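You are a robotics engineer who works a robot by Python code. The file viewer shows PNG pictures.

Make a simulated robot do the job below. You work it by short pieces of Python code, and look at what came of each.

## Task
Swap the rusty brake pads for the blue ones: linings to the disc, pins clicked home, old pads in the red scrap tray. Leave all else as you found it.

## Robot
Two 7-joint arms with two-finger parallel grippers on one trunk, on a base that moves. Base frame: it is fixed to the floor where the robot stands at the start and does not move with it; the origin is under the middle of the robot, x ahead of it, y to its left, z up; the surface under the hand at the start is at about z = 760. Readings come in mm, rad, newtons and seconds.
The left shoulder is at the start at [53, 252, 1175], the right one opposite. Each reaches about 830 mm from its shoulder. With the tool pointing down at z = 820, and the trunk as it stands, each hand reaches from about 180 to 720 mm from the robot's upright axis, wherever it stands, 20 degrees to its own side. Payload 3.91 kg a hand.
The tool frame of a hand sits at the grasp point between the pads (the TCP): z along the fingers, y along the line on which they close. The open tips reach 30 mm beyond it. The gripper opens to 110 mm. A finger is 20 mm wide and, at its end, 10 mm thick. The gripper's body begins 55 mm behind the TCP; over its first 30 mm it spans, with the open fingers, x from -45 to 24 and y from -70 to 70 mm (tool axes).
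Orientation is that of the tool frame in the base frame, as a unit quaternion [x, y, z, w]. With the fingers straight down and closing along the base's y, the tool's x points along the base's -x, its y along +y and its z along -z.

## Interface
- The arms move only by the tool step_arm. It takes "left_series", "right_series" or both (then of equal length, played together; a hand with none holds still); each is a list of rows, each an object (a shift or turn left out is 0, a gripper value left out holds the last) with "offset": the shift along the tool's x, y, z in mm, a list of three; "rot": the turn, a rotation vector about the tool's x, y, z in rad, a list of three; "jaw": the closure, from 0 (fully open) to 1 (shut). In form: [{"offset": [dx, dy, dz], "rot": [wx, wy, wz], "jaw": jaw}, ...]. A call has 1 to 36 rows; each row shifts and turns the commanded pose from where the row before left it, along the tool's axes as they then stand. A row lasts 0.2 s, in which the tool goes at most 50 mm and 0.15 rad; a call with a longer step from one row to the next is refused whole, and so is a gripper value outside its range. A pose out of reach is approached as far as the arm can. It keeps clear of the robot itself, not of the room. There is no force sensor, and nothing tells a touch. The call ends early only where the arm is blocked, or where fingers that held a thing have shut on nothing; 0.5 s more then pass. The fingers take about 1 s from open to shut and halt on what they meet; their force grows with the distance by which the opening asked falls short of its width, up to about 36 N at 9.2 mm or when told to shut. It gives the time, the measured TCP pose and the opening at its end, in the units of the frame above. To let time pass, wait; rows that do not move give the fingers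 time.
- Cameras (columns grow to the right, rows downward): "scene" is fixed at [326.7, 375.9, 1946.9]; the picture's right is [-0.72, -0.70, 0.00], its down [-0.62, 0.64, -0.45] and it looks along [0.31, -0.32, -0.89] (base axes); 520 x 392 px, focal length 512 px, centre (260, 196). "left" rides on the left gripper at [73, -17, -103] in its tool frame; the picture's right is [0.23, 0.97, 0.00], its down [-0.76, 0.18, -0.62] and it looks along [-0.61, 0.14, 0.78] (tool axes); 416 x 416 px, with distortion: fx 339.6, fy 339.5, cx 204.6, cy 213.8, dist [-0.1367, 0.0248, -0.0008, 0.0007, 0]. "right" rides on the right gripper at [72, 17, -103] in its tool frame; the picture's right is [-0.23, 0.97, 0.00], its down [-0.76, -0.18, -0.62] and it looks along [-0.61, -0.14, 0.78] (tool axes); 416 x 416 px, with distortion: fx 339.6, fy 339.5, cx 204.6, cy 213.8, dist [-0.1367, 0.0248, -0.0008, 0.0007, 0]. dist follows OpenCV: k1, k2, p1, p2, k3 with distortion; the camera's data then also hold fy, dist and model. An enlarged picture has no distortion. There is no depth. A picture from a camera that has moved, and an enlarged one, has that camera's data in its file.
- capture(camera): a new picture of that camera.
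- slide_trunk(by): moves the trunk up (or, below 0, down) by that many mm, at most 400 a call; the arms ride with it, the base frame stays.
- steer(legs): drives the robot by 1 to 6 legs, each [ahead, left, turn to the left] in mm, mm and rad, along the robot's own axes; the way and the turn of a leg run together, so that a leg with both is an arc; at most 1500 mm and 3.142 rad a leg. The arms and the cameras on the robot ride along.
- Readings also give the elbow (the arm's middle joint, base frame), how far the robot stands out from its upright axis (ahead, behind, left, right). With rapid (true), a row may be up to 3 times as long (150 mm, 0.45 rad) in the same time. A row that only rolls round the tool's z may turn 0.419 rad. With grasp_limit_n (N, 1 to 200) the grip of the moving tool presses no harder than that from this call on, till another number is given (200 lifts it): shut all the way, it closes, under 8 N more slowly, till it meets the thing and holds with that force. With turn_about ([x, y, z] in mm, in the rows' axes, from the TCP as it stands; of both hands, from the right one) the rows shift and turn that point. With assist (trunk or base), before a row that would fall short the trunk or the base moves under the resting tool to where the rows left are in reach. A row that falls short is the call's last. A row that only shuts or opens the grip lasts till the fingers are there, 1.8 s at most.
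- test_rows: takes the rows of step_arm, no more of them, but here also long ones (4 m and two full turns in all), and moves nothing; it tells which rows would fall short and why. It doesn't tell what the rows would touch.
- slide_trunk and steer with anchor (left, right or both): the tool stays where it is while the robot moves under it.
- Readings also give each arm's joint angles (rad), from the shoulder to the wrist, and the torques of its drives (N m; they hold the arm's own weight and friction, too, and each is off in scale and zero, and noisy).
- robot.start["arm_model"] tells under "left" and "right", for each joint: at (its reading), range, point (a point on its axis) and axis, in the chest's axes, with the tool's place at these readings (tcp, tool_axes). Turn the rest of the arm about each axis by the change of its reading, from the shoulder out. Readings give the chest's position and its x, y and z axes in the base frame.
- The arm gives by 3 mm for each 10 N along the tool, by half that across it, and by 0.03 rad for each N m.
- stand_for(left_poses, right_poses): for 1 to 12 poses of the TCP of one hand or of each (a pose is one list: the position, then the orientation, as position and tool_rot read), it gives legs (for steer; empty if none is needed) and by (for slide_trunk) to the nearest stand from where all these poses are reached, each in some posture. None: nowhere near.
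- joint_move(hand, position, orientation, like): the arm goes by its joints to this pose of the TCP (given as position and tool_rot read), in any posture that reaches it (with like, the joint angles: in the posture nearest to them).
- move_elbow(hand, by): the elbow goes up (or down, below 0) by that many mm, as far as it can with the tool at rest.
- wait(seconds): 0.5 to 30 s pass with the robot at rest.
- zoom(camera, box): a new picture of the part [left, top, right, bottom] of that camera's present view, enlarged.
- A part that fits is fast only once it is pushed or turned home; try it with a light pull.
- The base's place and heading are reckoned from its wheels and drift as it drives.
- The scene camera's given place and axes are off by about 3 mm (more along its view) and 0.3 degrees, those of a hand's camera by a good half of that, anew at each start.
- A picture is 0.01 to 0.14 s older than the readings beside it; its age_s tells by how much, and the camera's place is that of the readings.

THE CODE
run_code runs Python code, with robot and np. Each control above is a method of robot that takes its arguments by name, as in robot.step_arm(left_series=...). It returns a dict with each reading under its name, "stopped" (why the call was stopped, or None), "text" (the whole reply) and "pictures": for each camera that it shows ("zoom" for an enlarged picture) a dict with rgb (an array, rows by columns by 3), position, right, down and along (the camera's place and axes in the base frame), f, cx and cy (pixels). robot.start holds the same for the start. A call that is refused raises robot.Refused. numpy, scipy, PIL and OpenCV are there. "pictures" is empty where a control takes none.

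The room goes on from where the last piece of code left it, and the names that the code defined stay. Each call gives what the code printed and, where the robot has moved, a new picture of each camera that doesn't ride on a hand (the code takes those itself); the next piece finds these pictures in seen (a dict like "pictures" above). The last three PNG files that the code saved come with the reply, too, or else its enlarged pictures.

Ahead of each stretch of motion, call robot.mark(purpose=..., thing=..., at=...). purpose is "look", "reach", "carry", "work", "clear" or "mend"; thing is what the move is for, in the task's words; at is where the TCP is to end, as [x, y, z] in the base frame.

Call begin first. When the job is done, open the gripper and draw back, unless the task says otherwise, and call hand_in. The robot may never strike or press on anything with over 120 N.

Request:
begin()

```text
The code runs in /workdir/runs/start0.
clock: 0.0
left_position: [433.2, 1.0, 1232.4]
left_tool_rot: [-0.001, 1.0, -0.001, 0.0]
left_opening: 109.9
left_joint angles: [2.501, 0.19, -1.504, 1.457, 2.08, -1.78, 1.342]
left_joint torques: [17.67, 2.55, 7.16, -5.14, -0.24, -0.06, -0.15]
left_elbow: [338.6, 287.1, 1346.6]
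right_position: [354.4, -247.8, 1255.0]
right_tool_rot: [0.001, 1.0, 0.0, 0.0]
right_opening: 110.0
right_joint angles: [0.243, 2.461, 0.668, 1.969, -0.625, 1.517, -2.381]
right_joint torques: [10.4, 5.6, 3.75, -7.75, 0.01, 0.04, 0.0]
right_elbow: [118.6, -450.2, 1436.1]
trunk travel left (down, up): [-434.0, 80.0]
robot x, y, heading: [4.5, 0.9, -0.0]
stands out: [477.0, 280.0, 348.0, 526.0]
chest position: [34.6, 0.0, 1181.3]
chest axes: [[0.9215, 0.0, -0.3885], [0.0, 1.0, 0.0], [0.3885, 0.0, 0.9215]]
at 0 s; pictures: scene
```

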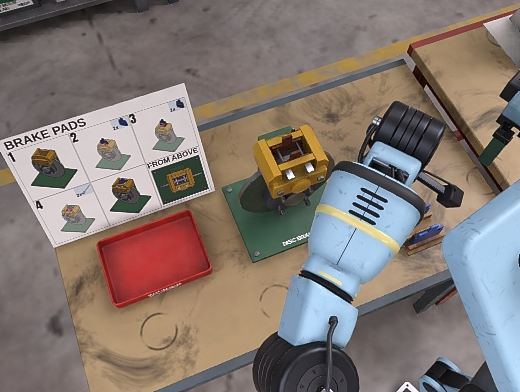

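```python
from PIL import Image
import json
def save(p,name,scale=1):
    im=Image.fromarray(np.asarray(p['rgb']).astype(np.uint8))
    if scale!=1: im=im.resize((int(im.width*scale),int(im.height*scale)),Image.LANCZOS)
    im.save(name)
print(robot.start.keys())
print(robot.start['arm_model'])
z1=robot.zoom(camera='scene',box=[0,80,210,250])['pictures']['zoom']; save(z1,'a.png',2)
print({k:v for k,v in z1.items() if k!='rgb'}, z1['rgb'].shape)
z2=robot.zoom(camera='scene',box=[220,110,350,240])['pictures']['zoom']; save(z2,'b.png',2)
l=robot.capture(camera='left')['pictures']['left']; r=robot.capture(camera='right')['pictures']['right']
Image.fromarray(np.hstack([l['rgb'],r['rgb']])).resize((1664,832),Image.LANCZOS).save('c.png')
print({k:v for k,v in l.items() if k!='rgb'})
```

```text
dict_keys(['stopped', 'text', 'clock', 'left_position', 'left_tool_rot', 'left_opening', 'left_joint angles', 'left_joint torques', 'left_elbow', 'right_position', 'right_tool_rot', 'right_opening', 'right_joint angles', 'right_joint torques', 'right_elbow', 'trunk travel left (down, up)', 'robot x, y, heading', 'stands out', 'chest position', 'chest axes', 'pictures', 'arm_model'])
{'left': {'at': [2.50106, 0.18989, -1.5036, 1.45805, 2.08026, -1.77954, 1.34268], 'range': [[-1.15192, 2.96706], [-0.40143, 2.56563], [-2.56563, 2.56563], [0.03491, 2.51327], [-2.86234, 2.86234], [-2.00713, 2.00713], [-3.00197, 3.00197]], 'point': [[20.0, 182.0, 0.0], [20.0, 252.0, 0.0], [78.6, 270.8, 78.6], [217.1, 285.4, 267.8], [246.6, 200.8, 318.0], [272.6, 1.8, 376.2], [294.0, 1.8, 325.5]], 'axis': [[0.0, -1.0, 0.0], [-0.8018, 0.0, 0.5976], [-0.5868, -0.1888, -0.7874], [0.8076, -0.0659, -0.5861], [-0.1245, 0.9523, -0.2785], [-0.8971, -0.2279, -0.3785], [-0.3889, 0.001, 0.9213]], 'slides': [False, False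, False, False, False, False, False], 'tcp': [346.5, 1.6, 201.1], 'tool_axes': [[-0.9213, -0.0017, -0.3889], [-0.0012, 1.0, -0.0016], [0.3889, -0.001, -0.9213]]}, 'right': {'at': [0.24295, 2.46091, 0.66881, 1.96873, -0.62535, 1.51687, -2.38133], 'range': [[-1.15192, 2.96706], [-0.40143, 2.56563], [-2.56563, 2.56563], [0.03491, 2.51327], [-2.86234, 2.86234], [-2.00713, 2.00713], [-3.00197, 3.00197]], 'point': [[20.0, -182.0, 0.0], [20.0, -252.0, 0.0], [1.3, -314.8, 75.3], [-22.2, -447.0, 268.1], [48.0, -391.1, 318.2], [191.7, -247.4, 366.4], [213.1, -247.4, 315.8]], 'axis': [[0.0, -1.0, 0.0], [-0.9706, 0.0, -0.2406], [-0.187, -0.6293, 0.7543], [-0.7207, 0.6097, 0.33], [0.6879, 0.6881, 0.2308], [-0.6348, 0.7246, -0.2682], [0.3884, -0.0008, -0.9215]], 'slides': [False, False, False, False, False, False, False], 'tcp': [265.5, -247.5, 191.4], 'tool_axes': [[-0.9215, -0.0002, -0.3884], [0.0002, 1.0, -0.0008], [0.3884, -0.0008, -0.9215]]}}
{'position': array([ 326.7,  375.9, 1946.9]), 'right': array([-0.716 , -0.6981,  0.    ]), 'down': array([-0.6245,  0.6405, -0.447 ]), 'along': array([ 0.3121, -0.3201, -0.8945]), 'f': 1179.9, 'cx': 599.5, 'cy': 267.5, 'age_s': 0.035} (392, 520, 3)
{'position': array([ 359.6,  -15.4, 1335.8]), 'right': array([-2.291e-01,  9.733e-01, -2.000e-04]), 'down': array([0.7611, 0.1793, 0.6234]), 'along': array([ 0.6068,  0.1427, -0.7819]), 'f': 339.6, 'cx': 204.6, 'cy': 213.8, 'fy': 339.5, 'dist': array([-0.1367,  0.0248, -0.0008,  0.0007,  0.    ]), 'model': 'radial', 'age_s': 0.031}
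at 0 s; pictures: a.png, b.png, c.png
```

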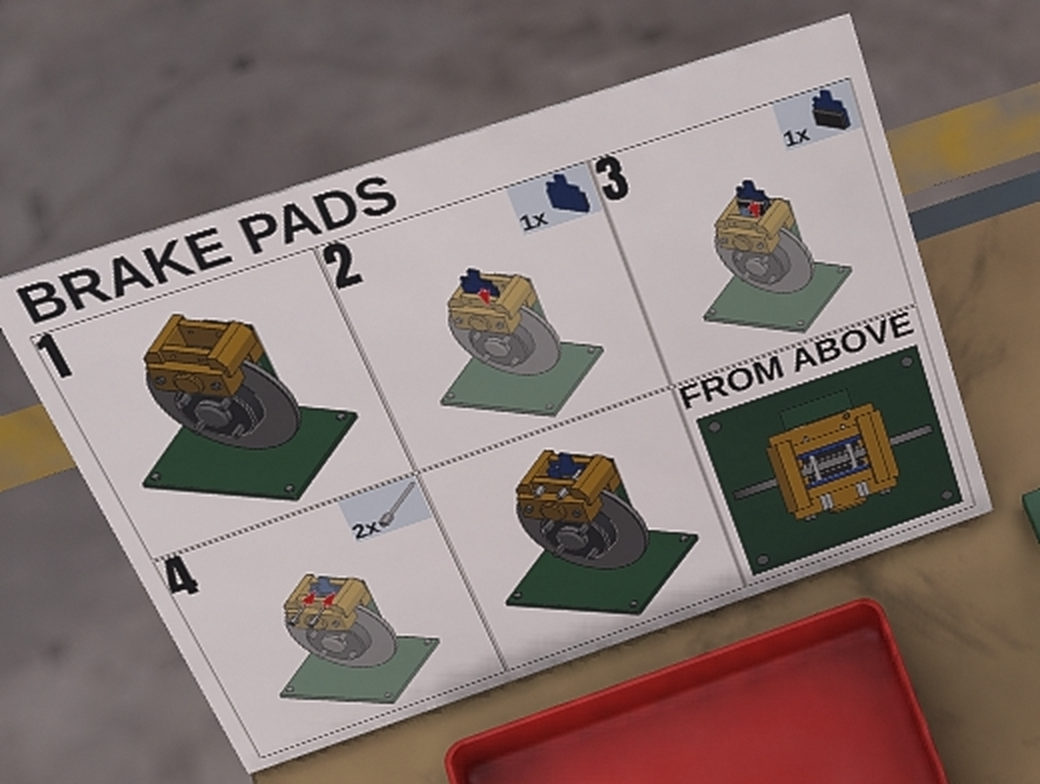

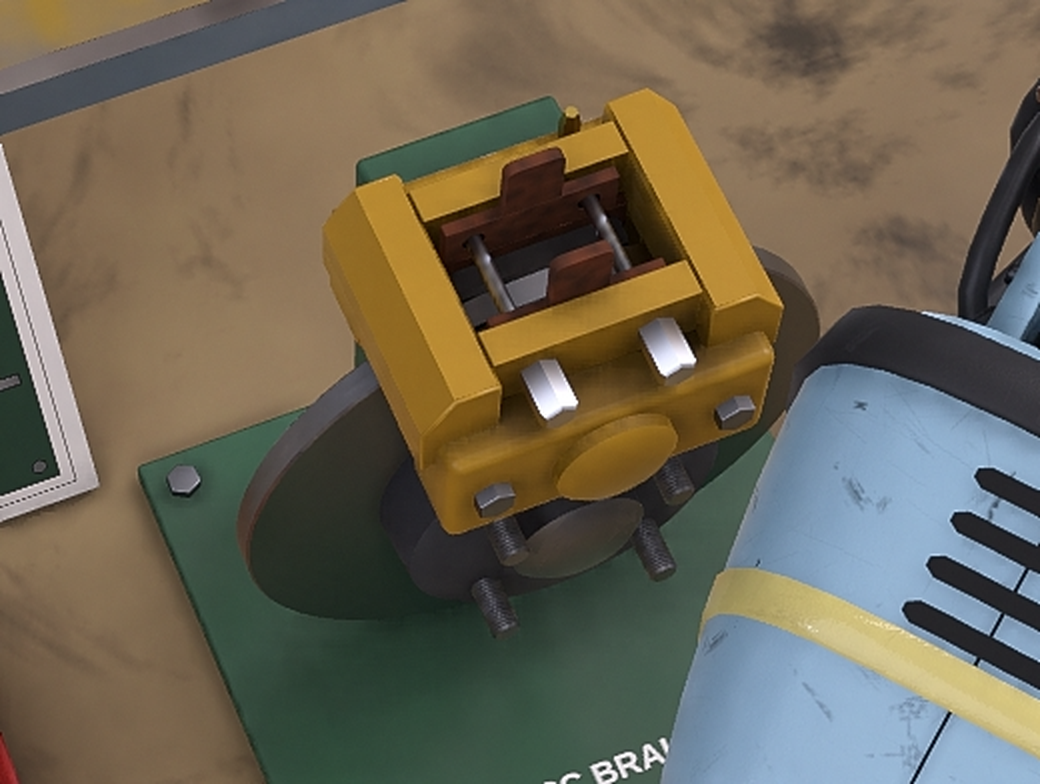

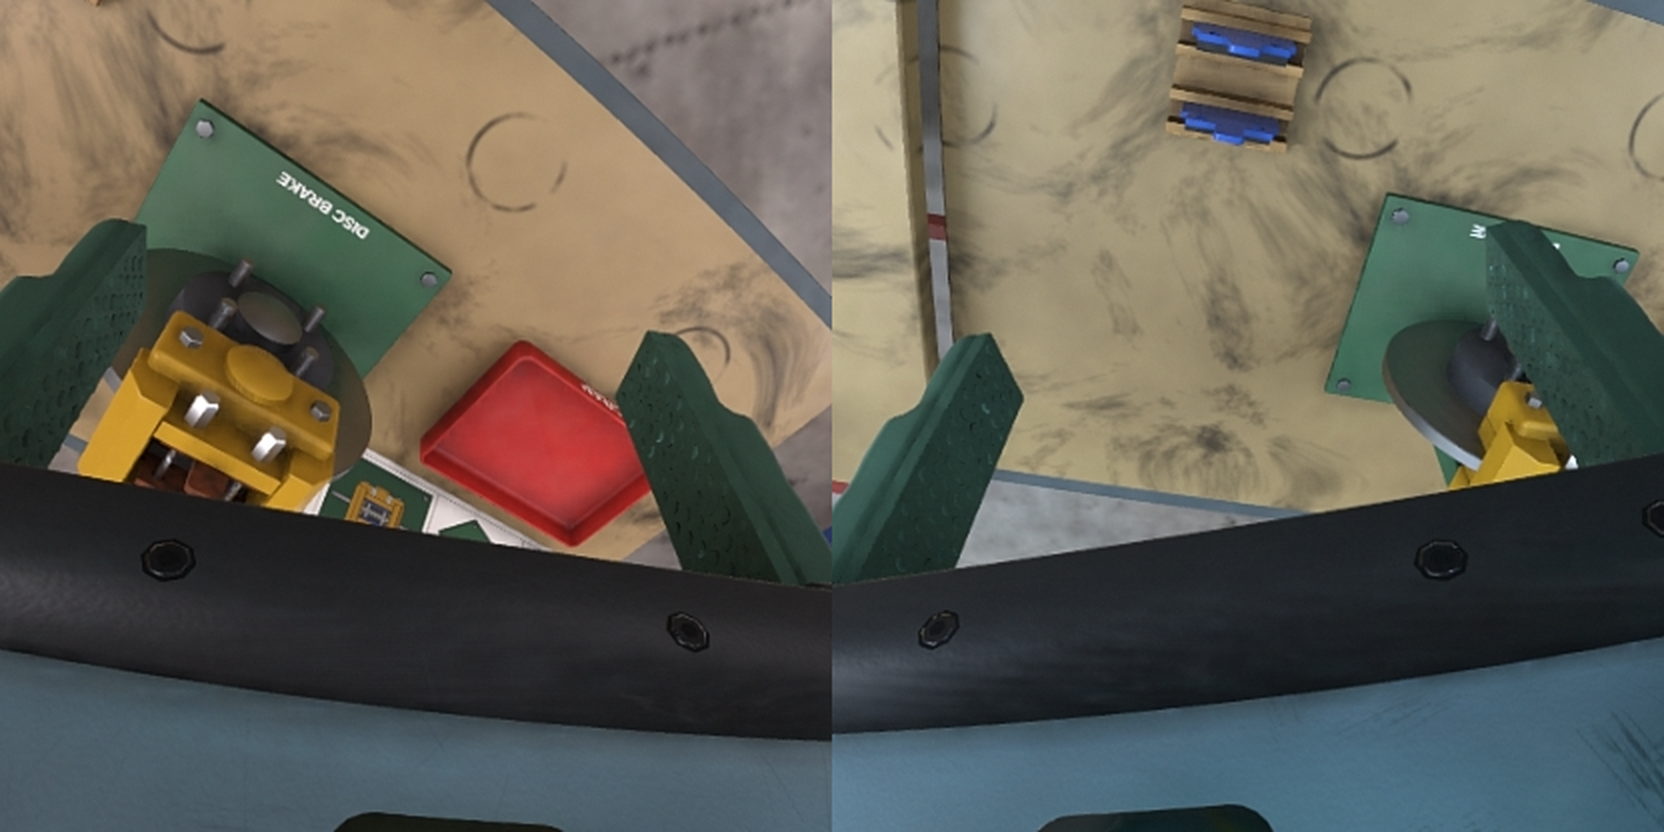

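```python
def Z(cam,box,name=None,scale=2):
    p=robot.zoom(camera=cam,box=[float(b) for b in box])['pictures']['zoom']
    if name: save(p,name,scale)
    return p
a=Z('scene',[130,135,216,200]); b=Z('scene',[80,105,166,170]); c=Z('scene',[40,175,126,240]); d=Z('scene',[130,90,216,155]); e=Z('scene',[90,160,176,225]); f=Z('scene',[10,135,96,200])
Image.fromarray(np.vstack([np.hstack([a['rgb'],b['rgb']]),np.hstack([c['rgb'],d['rgb']])])).resize((1820,1372),Image.LANCZOS).save('a.png')
Image.fromarray(np.hstack([e['rgb'],f['rgb']])).resize((1820,686),Image.LANCZOS).save('b.png')
r1=Z('right',[155,0,255,100],'c.png',2.5)
print(r1['rgb'].shape)
```

```text
(416, 416, 3)
at 0 s; pictures: a.png, b.png, c.png
```

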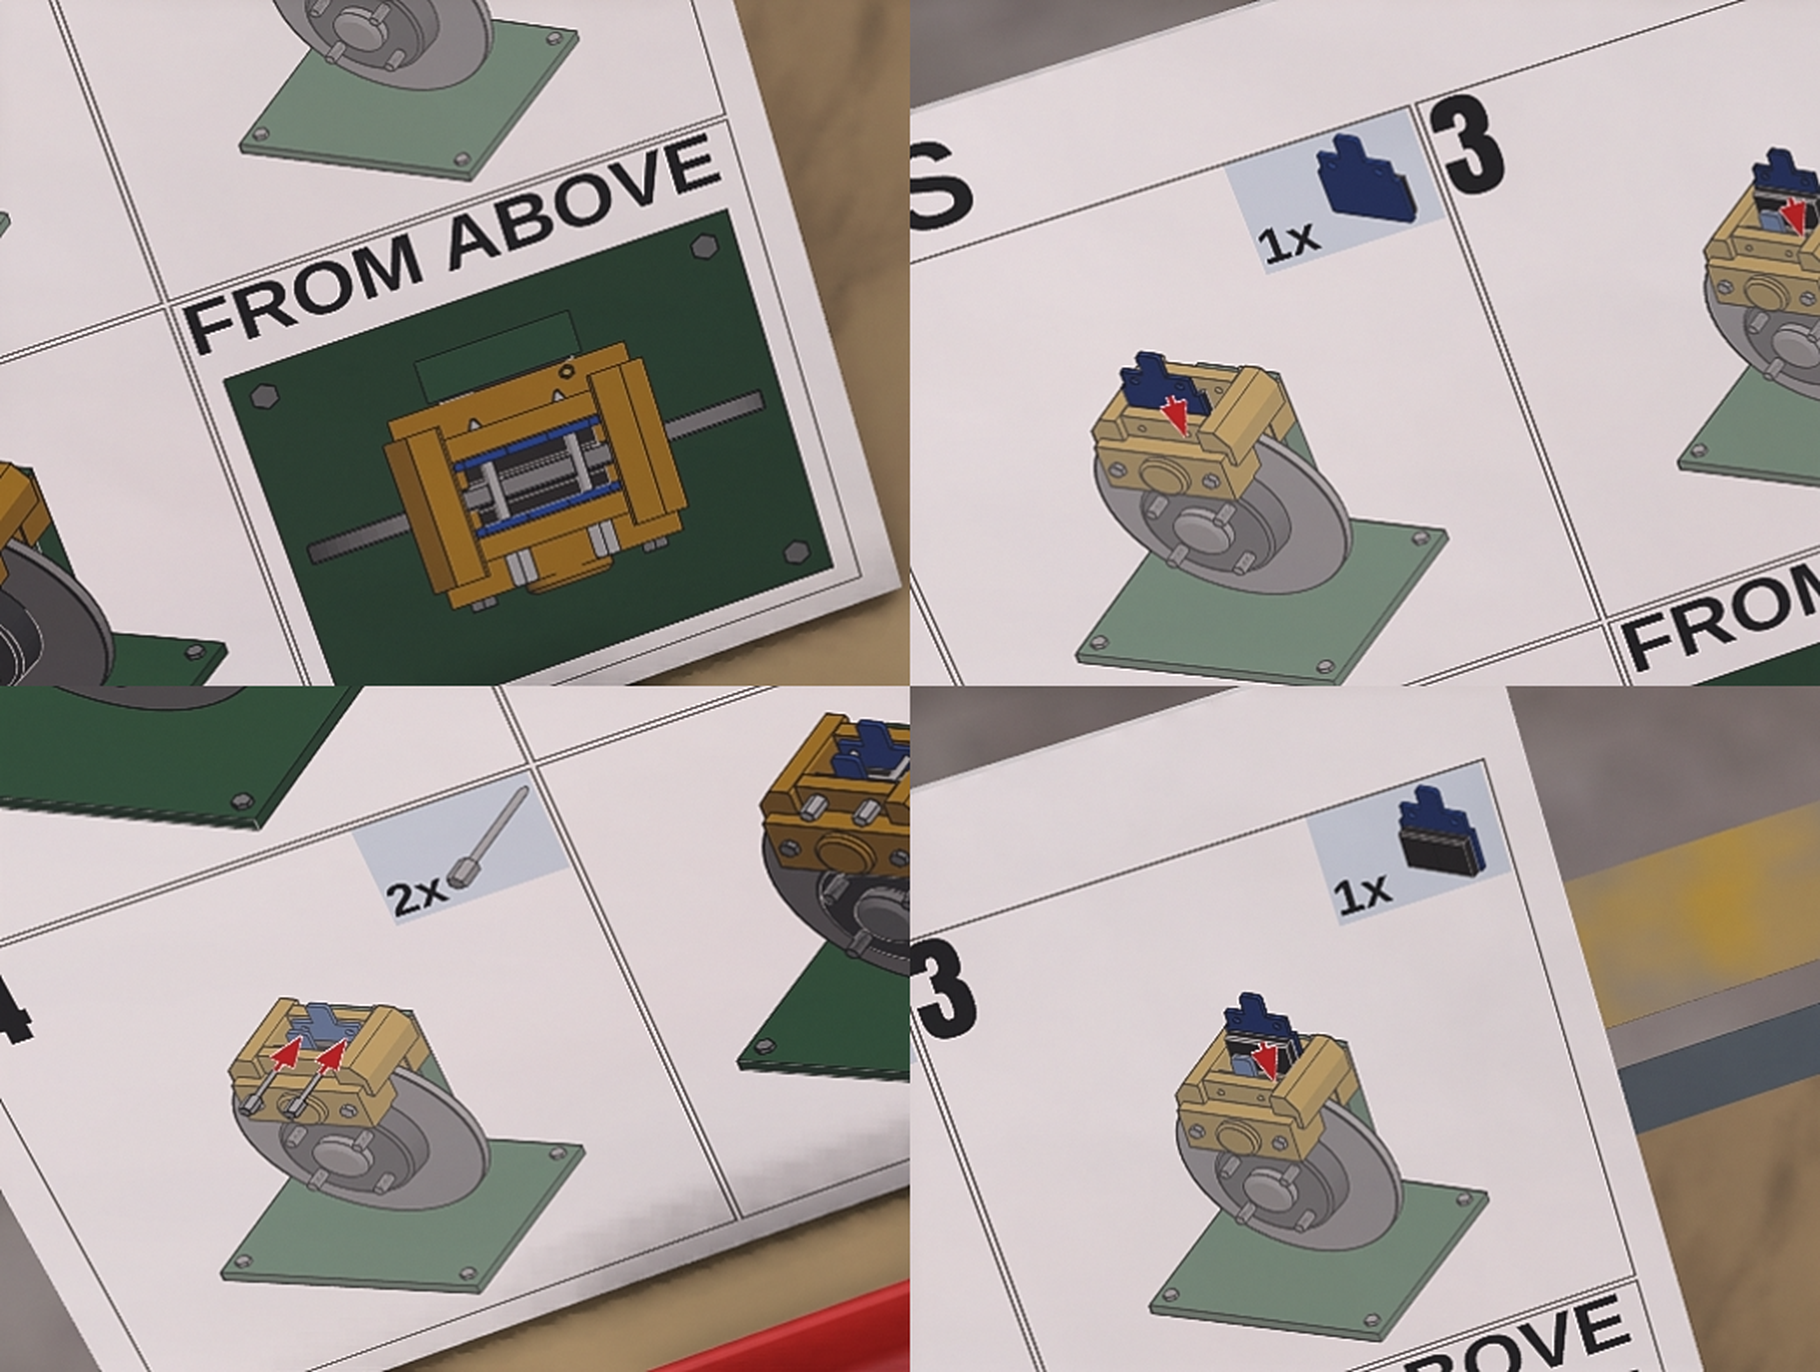

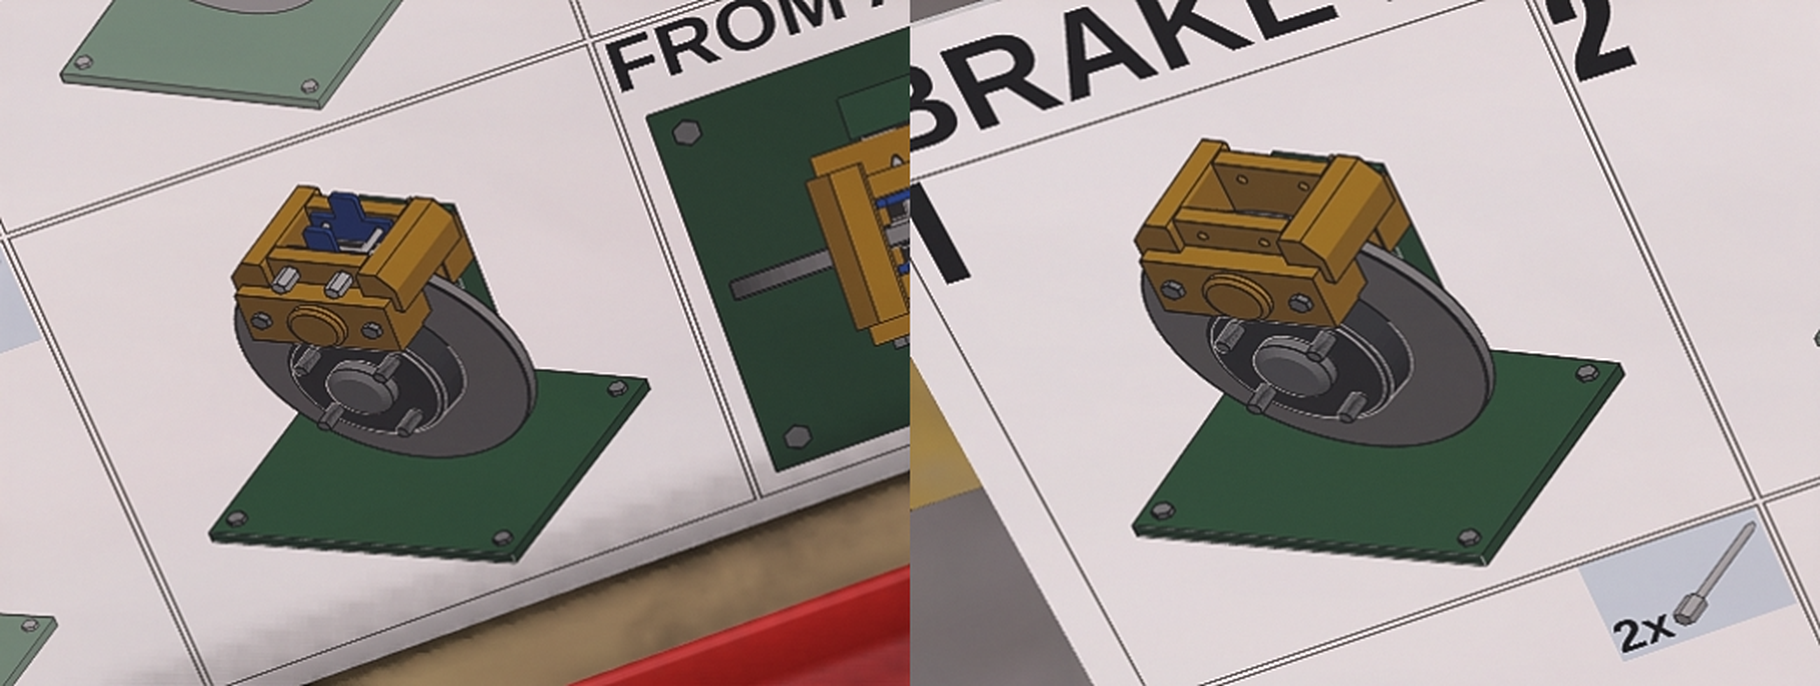

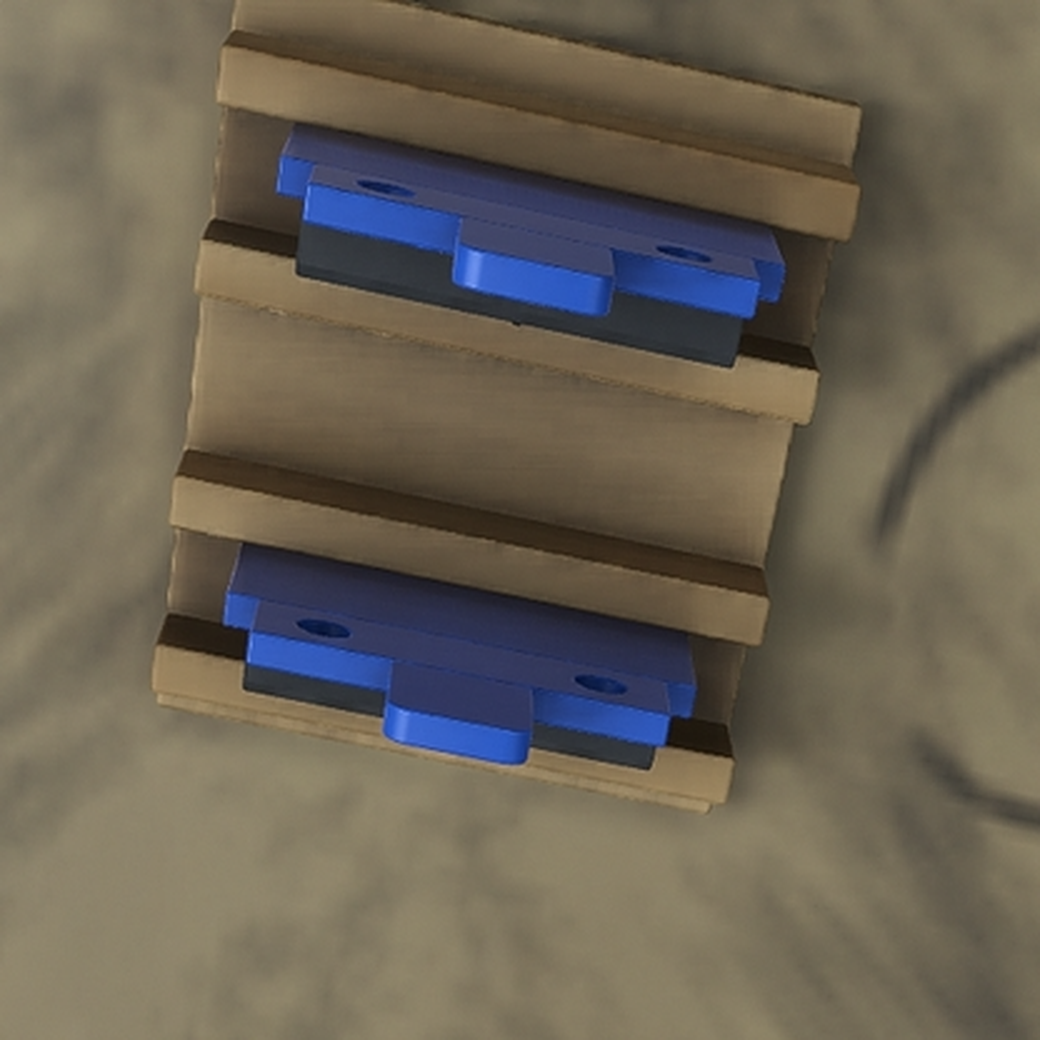

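```python
import cv2
from scipy.spatial.transform import Rotation as Rot
from scipy.optimize import least_squares
np.set_printoptions(precision=2,suppress=True,linewidth=160)
def ray(p,u,v):
    if 'dist' in p and p.get('dist') is not None:
        K=np.array([[p['f'],0,p['cx']],[0,p.get('fy',p['f']),p['cy']],[0,0,1]])
        x,y=cv2.undistortPoints(np.array([[[u,v]]],float),K,np.array(p['dist']))[0,0]
    else:
        x=(u-p['cx'])/p['f']; y=(v-p['cy'])/p.get('fy',p['f'])
    d=np.array(p['along'])+x*np.array(p['right'])+y*np.array(p['down'])
    return np.array(p['position'],float),d/np.linalg.norm(d)
def proj(p,X):
    X=np.atleast_2d(X)-np.array(p['position'])
    x=X@np.array(p['right']);y=X@np.array(p['down']);z=X@np.array(p['along'])
    x=x/z;y=y/z
    if p.get('dist') is not None:
        k1,k2,p1,p2,k3=p['dist'];r2=x*x+y*y;k=1+k1*r2+k2*r2**2+k3*r2**3
        x,y=x*k+2*p1*x*y+p2*(r2+2*x*x), y*k+p1*(r2+2*y*y)+2*p2*x*y
    return np.stack([p['cx']+p['f']*x,p['cy']+p.get('fy',p['f'])*y],1)
def onz(p,u,v,z):
    o,d=ray(p,u,v); return o+d*(z-o[2])/d[2]
def tri(*obs):
    A=np.zeros((3,3));b=np.zeros(3);rs=[]
    for p,u,v in obs:
        o,d=ray(p,u,v);M=np.eye(3)-np.outer(d,d);A+=M;b+=M@o;rs.append((o,M))
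    X=np.linalg.solve(A,b)
    return X,[float(np.linalg.norm(M@(X-o))) for o,M in rs]
S0=Z('scene',[248,120,338,188],'a.png',3)
L0=Z('left',[35,140,175,280],'b.png',3)
R0=Z('right',[270,130,400,260],'c.png',3)
for p in (S0,L0,R0): print({k:v for k,v in p.items() if k!='rgb'})
Lfull=l;Rfull=r
```

```text
{'position': array([ 326.7,  375.9, 1946.9]), 'right': array([-0.72, -0.7 ,  0.  ]), 'down': array([-0.62,  0.64, -0.45]), 'along': array([ 0.31, -0.32, -0.89]), 'f': 2949.7, 'cx': 69.8, 'cy': 438.1, 'age_s': 0.035}
{'position': array([ 359.6,  -15.4, 1335.8]), 'right': array([-0.23,  0.97, -0.  ]), 'down': array([0.76, 0.18, 0.62]), 'along': array([ 0.61,  0.14, -0.78]), 'f': 958.2, 'cx': 499.7, 'cy': 218.8, 'age_s': 0.031}
{'position': array([ 282.4, -230.2, 1360.5]), 'right': array([ 0.23,  0.97, -0.  ]), 'down': array([ 0.76, -0.18,  0.62]), 'along': array([ 0.61, -0.14, -0.78]), 'f': 1004.5, 'cx': -194.6, 'cy': 266.8, 'age_s': 0.04}
at 0 s; pictures: a.png, b.png, c.png
```

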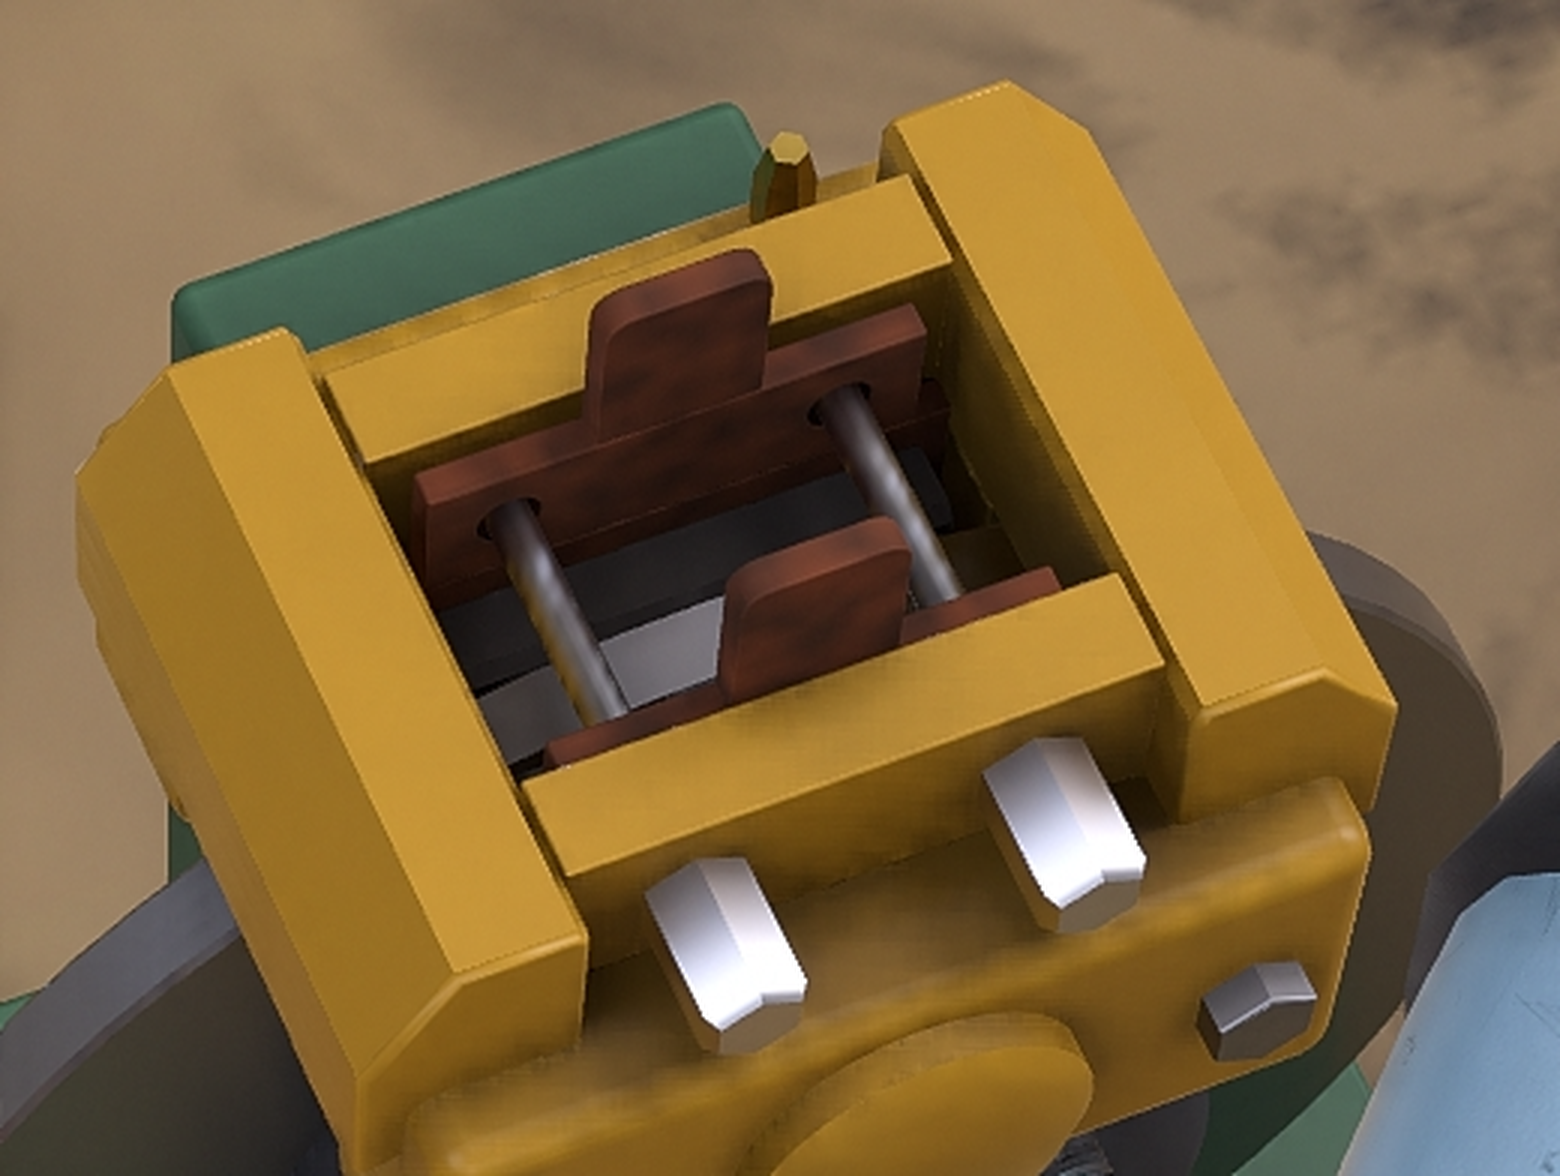

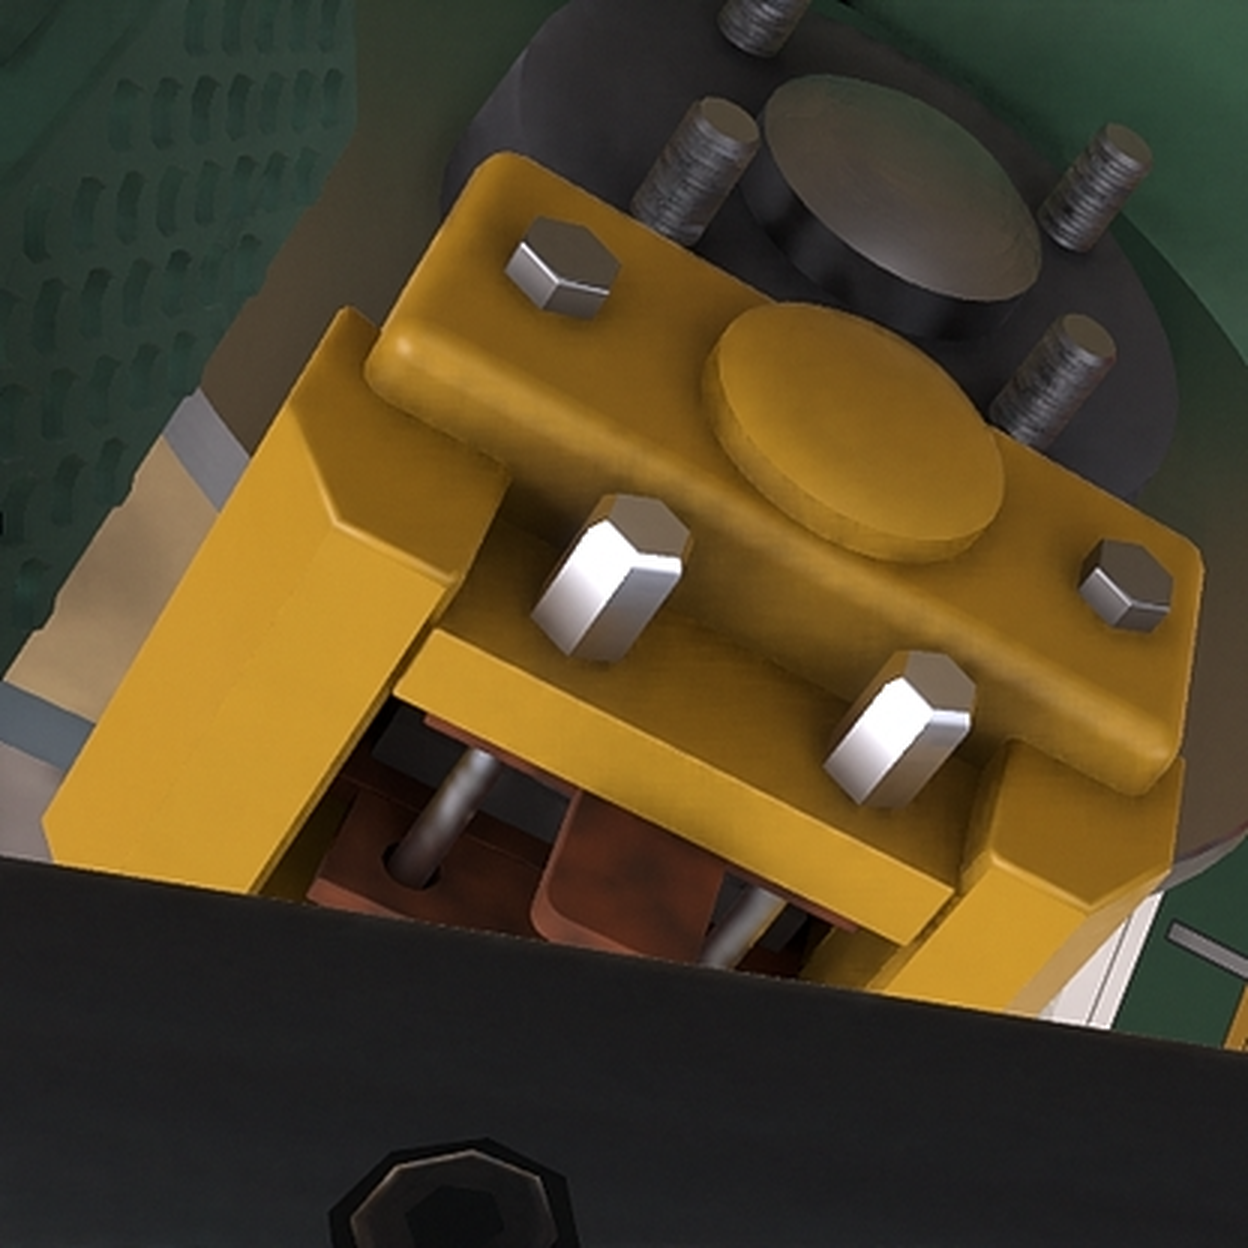

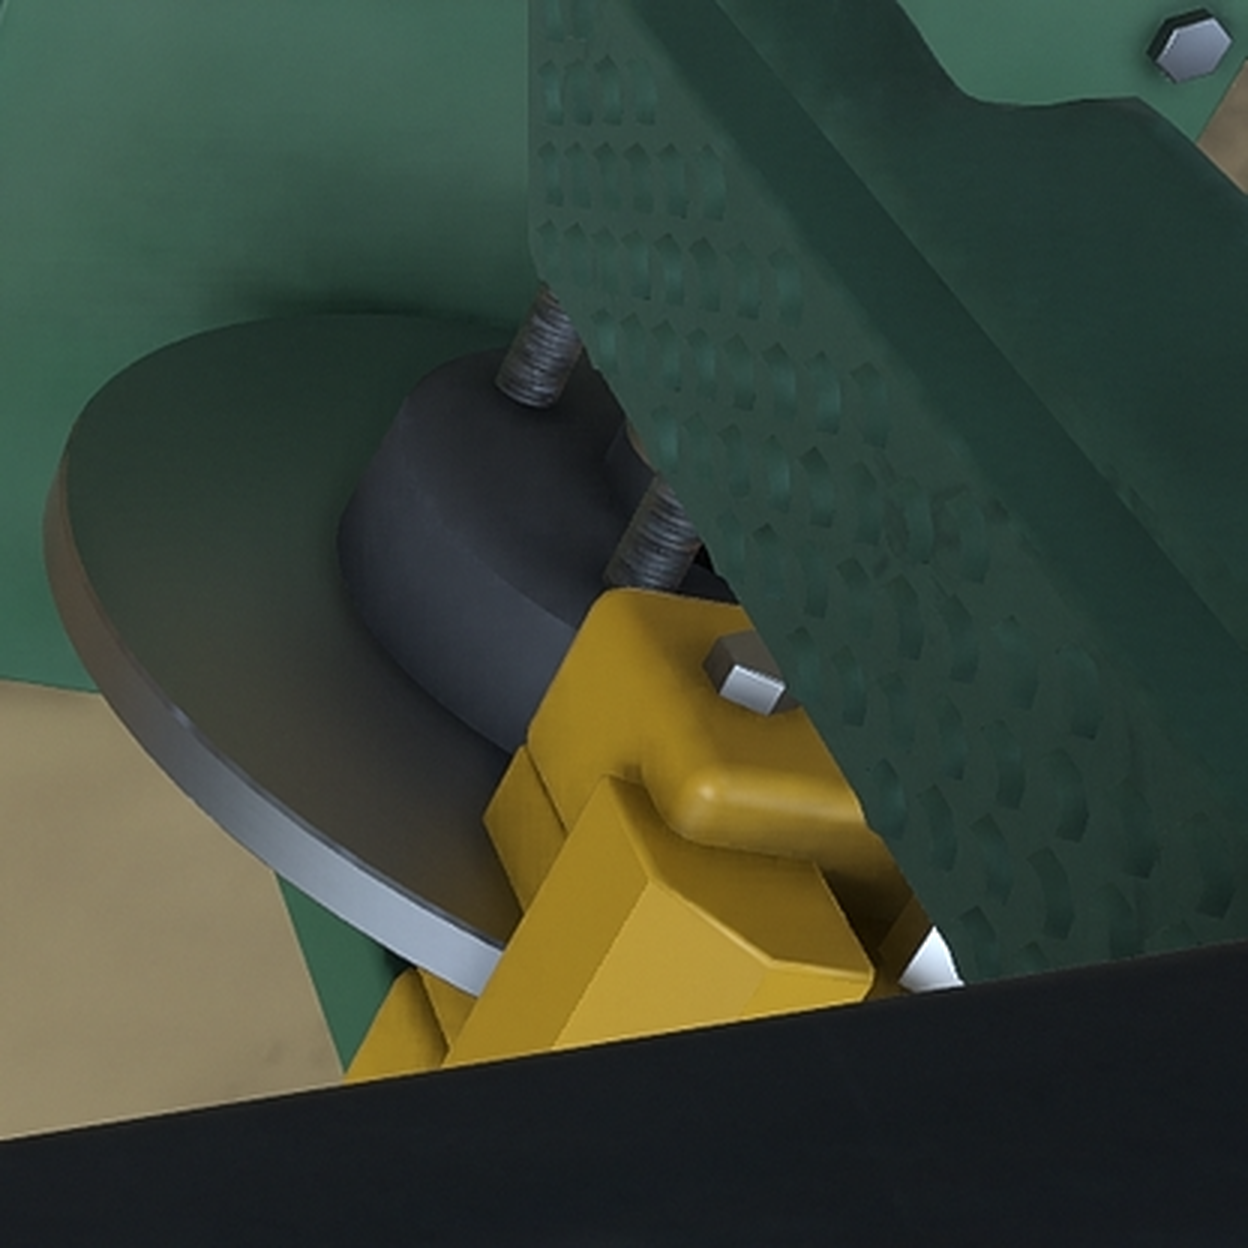

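```python
def o3(p,u,v,s=3): return (p,(u+0.5)/s-0.5,(v+0.5)/s-0.5)
pts={'FL':[(S0,567,877),(L0,951,889)],'FR':[(S0,1164,663),(L0,436,629)],'BL':[(S0,522,783),(L0,906,945)],'BR':[(S0,1118,573),(L0,394,692)],
'pinL':[(S0,760,1027),(L0,938,680)],'pinR':[(S0,1100,906),(L0,650,524)],'brLi':[(S0,585,934),(L0,996,860)],'brRi':[(S0,1203,709),(L0,452,582),(R0,872,975)],
'brLo':[(S0,455,975),(L0,1089,909)],'brRo':[(S0,1325,670),(L0,335,522),(R0,772,964)],'brRc':[(S0,1396,705),(L0,290,402),(R0,650,878)],
'holeR':[(S0,838,405),(L0,412,866)]}
X={}
for k,v in pts.items():
    X[k],e=tri(*[o3(*a) for a in v]); print(k,X[k],np.round(e,2))
    if len(v)==3:
        for i,j in ((0,1),(0,2),(1,2)): print('   ',i,j,tri(o3(*v[i]),o3(*v[j])))
d=X['FL']-X['FR'];print(np.linalg.norm(d),np.degrees(np.arctan2(d[1],d[0]))-90)
zt=(X['FL'][2]+X['FR'][2])/2
for n,(u,v) in dict(FL=(567,877),FR=(1164,663),BL=(522,783),BR=(1118,573),rFL=(366,463),rFR=(951,261),rBL=(325,374),rBR=(908,175)).items():
    print(n,onz(*o3(S0,u,v),zt))
```

```text
FL [ 659.18  -26.43 1026.43] [1.51 1.51]
FR [ 628.74 -100.33 1023.93] [2.03 2.03]
BL [ 671.54  -31.69 1027.16] [1.41 1.41]
BR [ 640.95 -105.71 1024.58] [2.1 2.1]
pinL [ 633.8   -33.96 1010.69] [1.04 1.04]
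pinR [ 616.28  -76.18 1008.82] [1.32 1.32]
brLi [ 651.56  -21.19 1027.44] [0.84 0.84]
brRi [ 614.94  -93.46 1033.91] [2.72 4.34 2.34]
    0 1 (array([ 621.31,  -98.99, 1022.67]), [1.625907371007001, 1.625907371006983])
    0 2 (array([ 616.32,  -91.1 , 1033.58]), [0.7845899542494003, 0.7845899542492668])
    1 2 (array([ 605.5 ,  -94.95, 1043.16]), [0.08982186198742055, 0.08982186198753145])
brLo [ 659.07   -6.69 1026.58] [0.78 0.78]
brRo [ 608.03 -107.85 1034.7 ] [2.95 4.61 2.16]
    0 1 (array([ 614.55, -114.01, 1022.41]), [2.0154911026904476, 2.0154911026903166])
    0 2 (array([ 609.68, -105.43, 1034.14]), [0.3087151868776826, 0.3087151868776661])
    1 2 (array([ 598.82, -109.15, 1044.07]), [0.3895257768769691, 0.3895257768771566])
brRc [ 604.   -119.34 1016.87] [2.87 4.46 2.06]
    0 1 (array([ 610.76, -126.1 , 1003.33]), [1.7311761044192624, 1.731176104419341])
    0 2 (array([ 605.73, -117.11, 1016.29]), [0.3604744400138975, 0.36047444001398654])
    1 2 (array([ 595.29, -120.25, 1026.22]), [0.5265392564376383, 0.5265392564376984])
holeR [ 686.53 -106.49 1012.19] [2.47 2.47]
79.95709133782995 -22.38966680628853
FL [ 658.65  -25.55 1025.18]
FR [ 627.3   -97.55 1025.18]
BL [ 671.39  -31.21 1025.18]
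BR [ 639.73 -103.16 1025.18]
rFL [ 716.04  -50.69 1025.18]
rFR [ 684.52 -122.45 1025.18]
rBL [ 728.55  -56.44 1025.18]
rBR [ 696.89 -128.15 1025.18]
at 0 s; pictures: none, as the robot has not moved
```

```python
Sf=robot.capture(camera='scene')['pictures']['scene']
for n,(u,v,z) in dict(t1=(97,243,790),t2=(192,210,790),t3=(213,272,790),t4=(114,308,790),e1=(160,388,760),e2=(440,283,760),c1=(53,247,760),c2=(209,191,760),p1=(222,187,768),p2=(252,262,768),ring=(276,300,760),ring2=(158,331,760)).items(): print(n,onz(Sf,u,v,z))
print('rack tabs',onz(*o3(r1,530,285,2.5),845),onz(*o3(r1,455,735,2.5),845))
S1=Z('scene',[380,190,466,255],'a.png',3)
S2=Z('scene',[210,170,340,268],'b.png',3)
L1=Z('left',[80,30,240,190],'c.png',3)
```

```text
t1 [923.75 327.81 790.  ]
t2 [824.51 108.21 790.  ]
t3 [669.97 182.24 790.  ]
t4 [769.37 398.37 790.  ]
e1 [569.95 439.21 760.  ]
e2 [ 270.51 -182.72  760.  ]
c1 [1008.6   408.94  760.  ]
c2 [846.14  33.51 760.  ]
p1 [826.98   4.24 768.  ]
p2 [627.25  95.37 768.  ]
ring [522.78 120.84 760.  ]
ring2 [666.75 361.88 760.  ]
rack tabs [ 357.82 -246.21  845.  ] [ 414.37 -271.11  845.  ]
at 0 s; pictures: a.png, b.png, c.png
```

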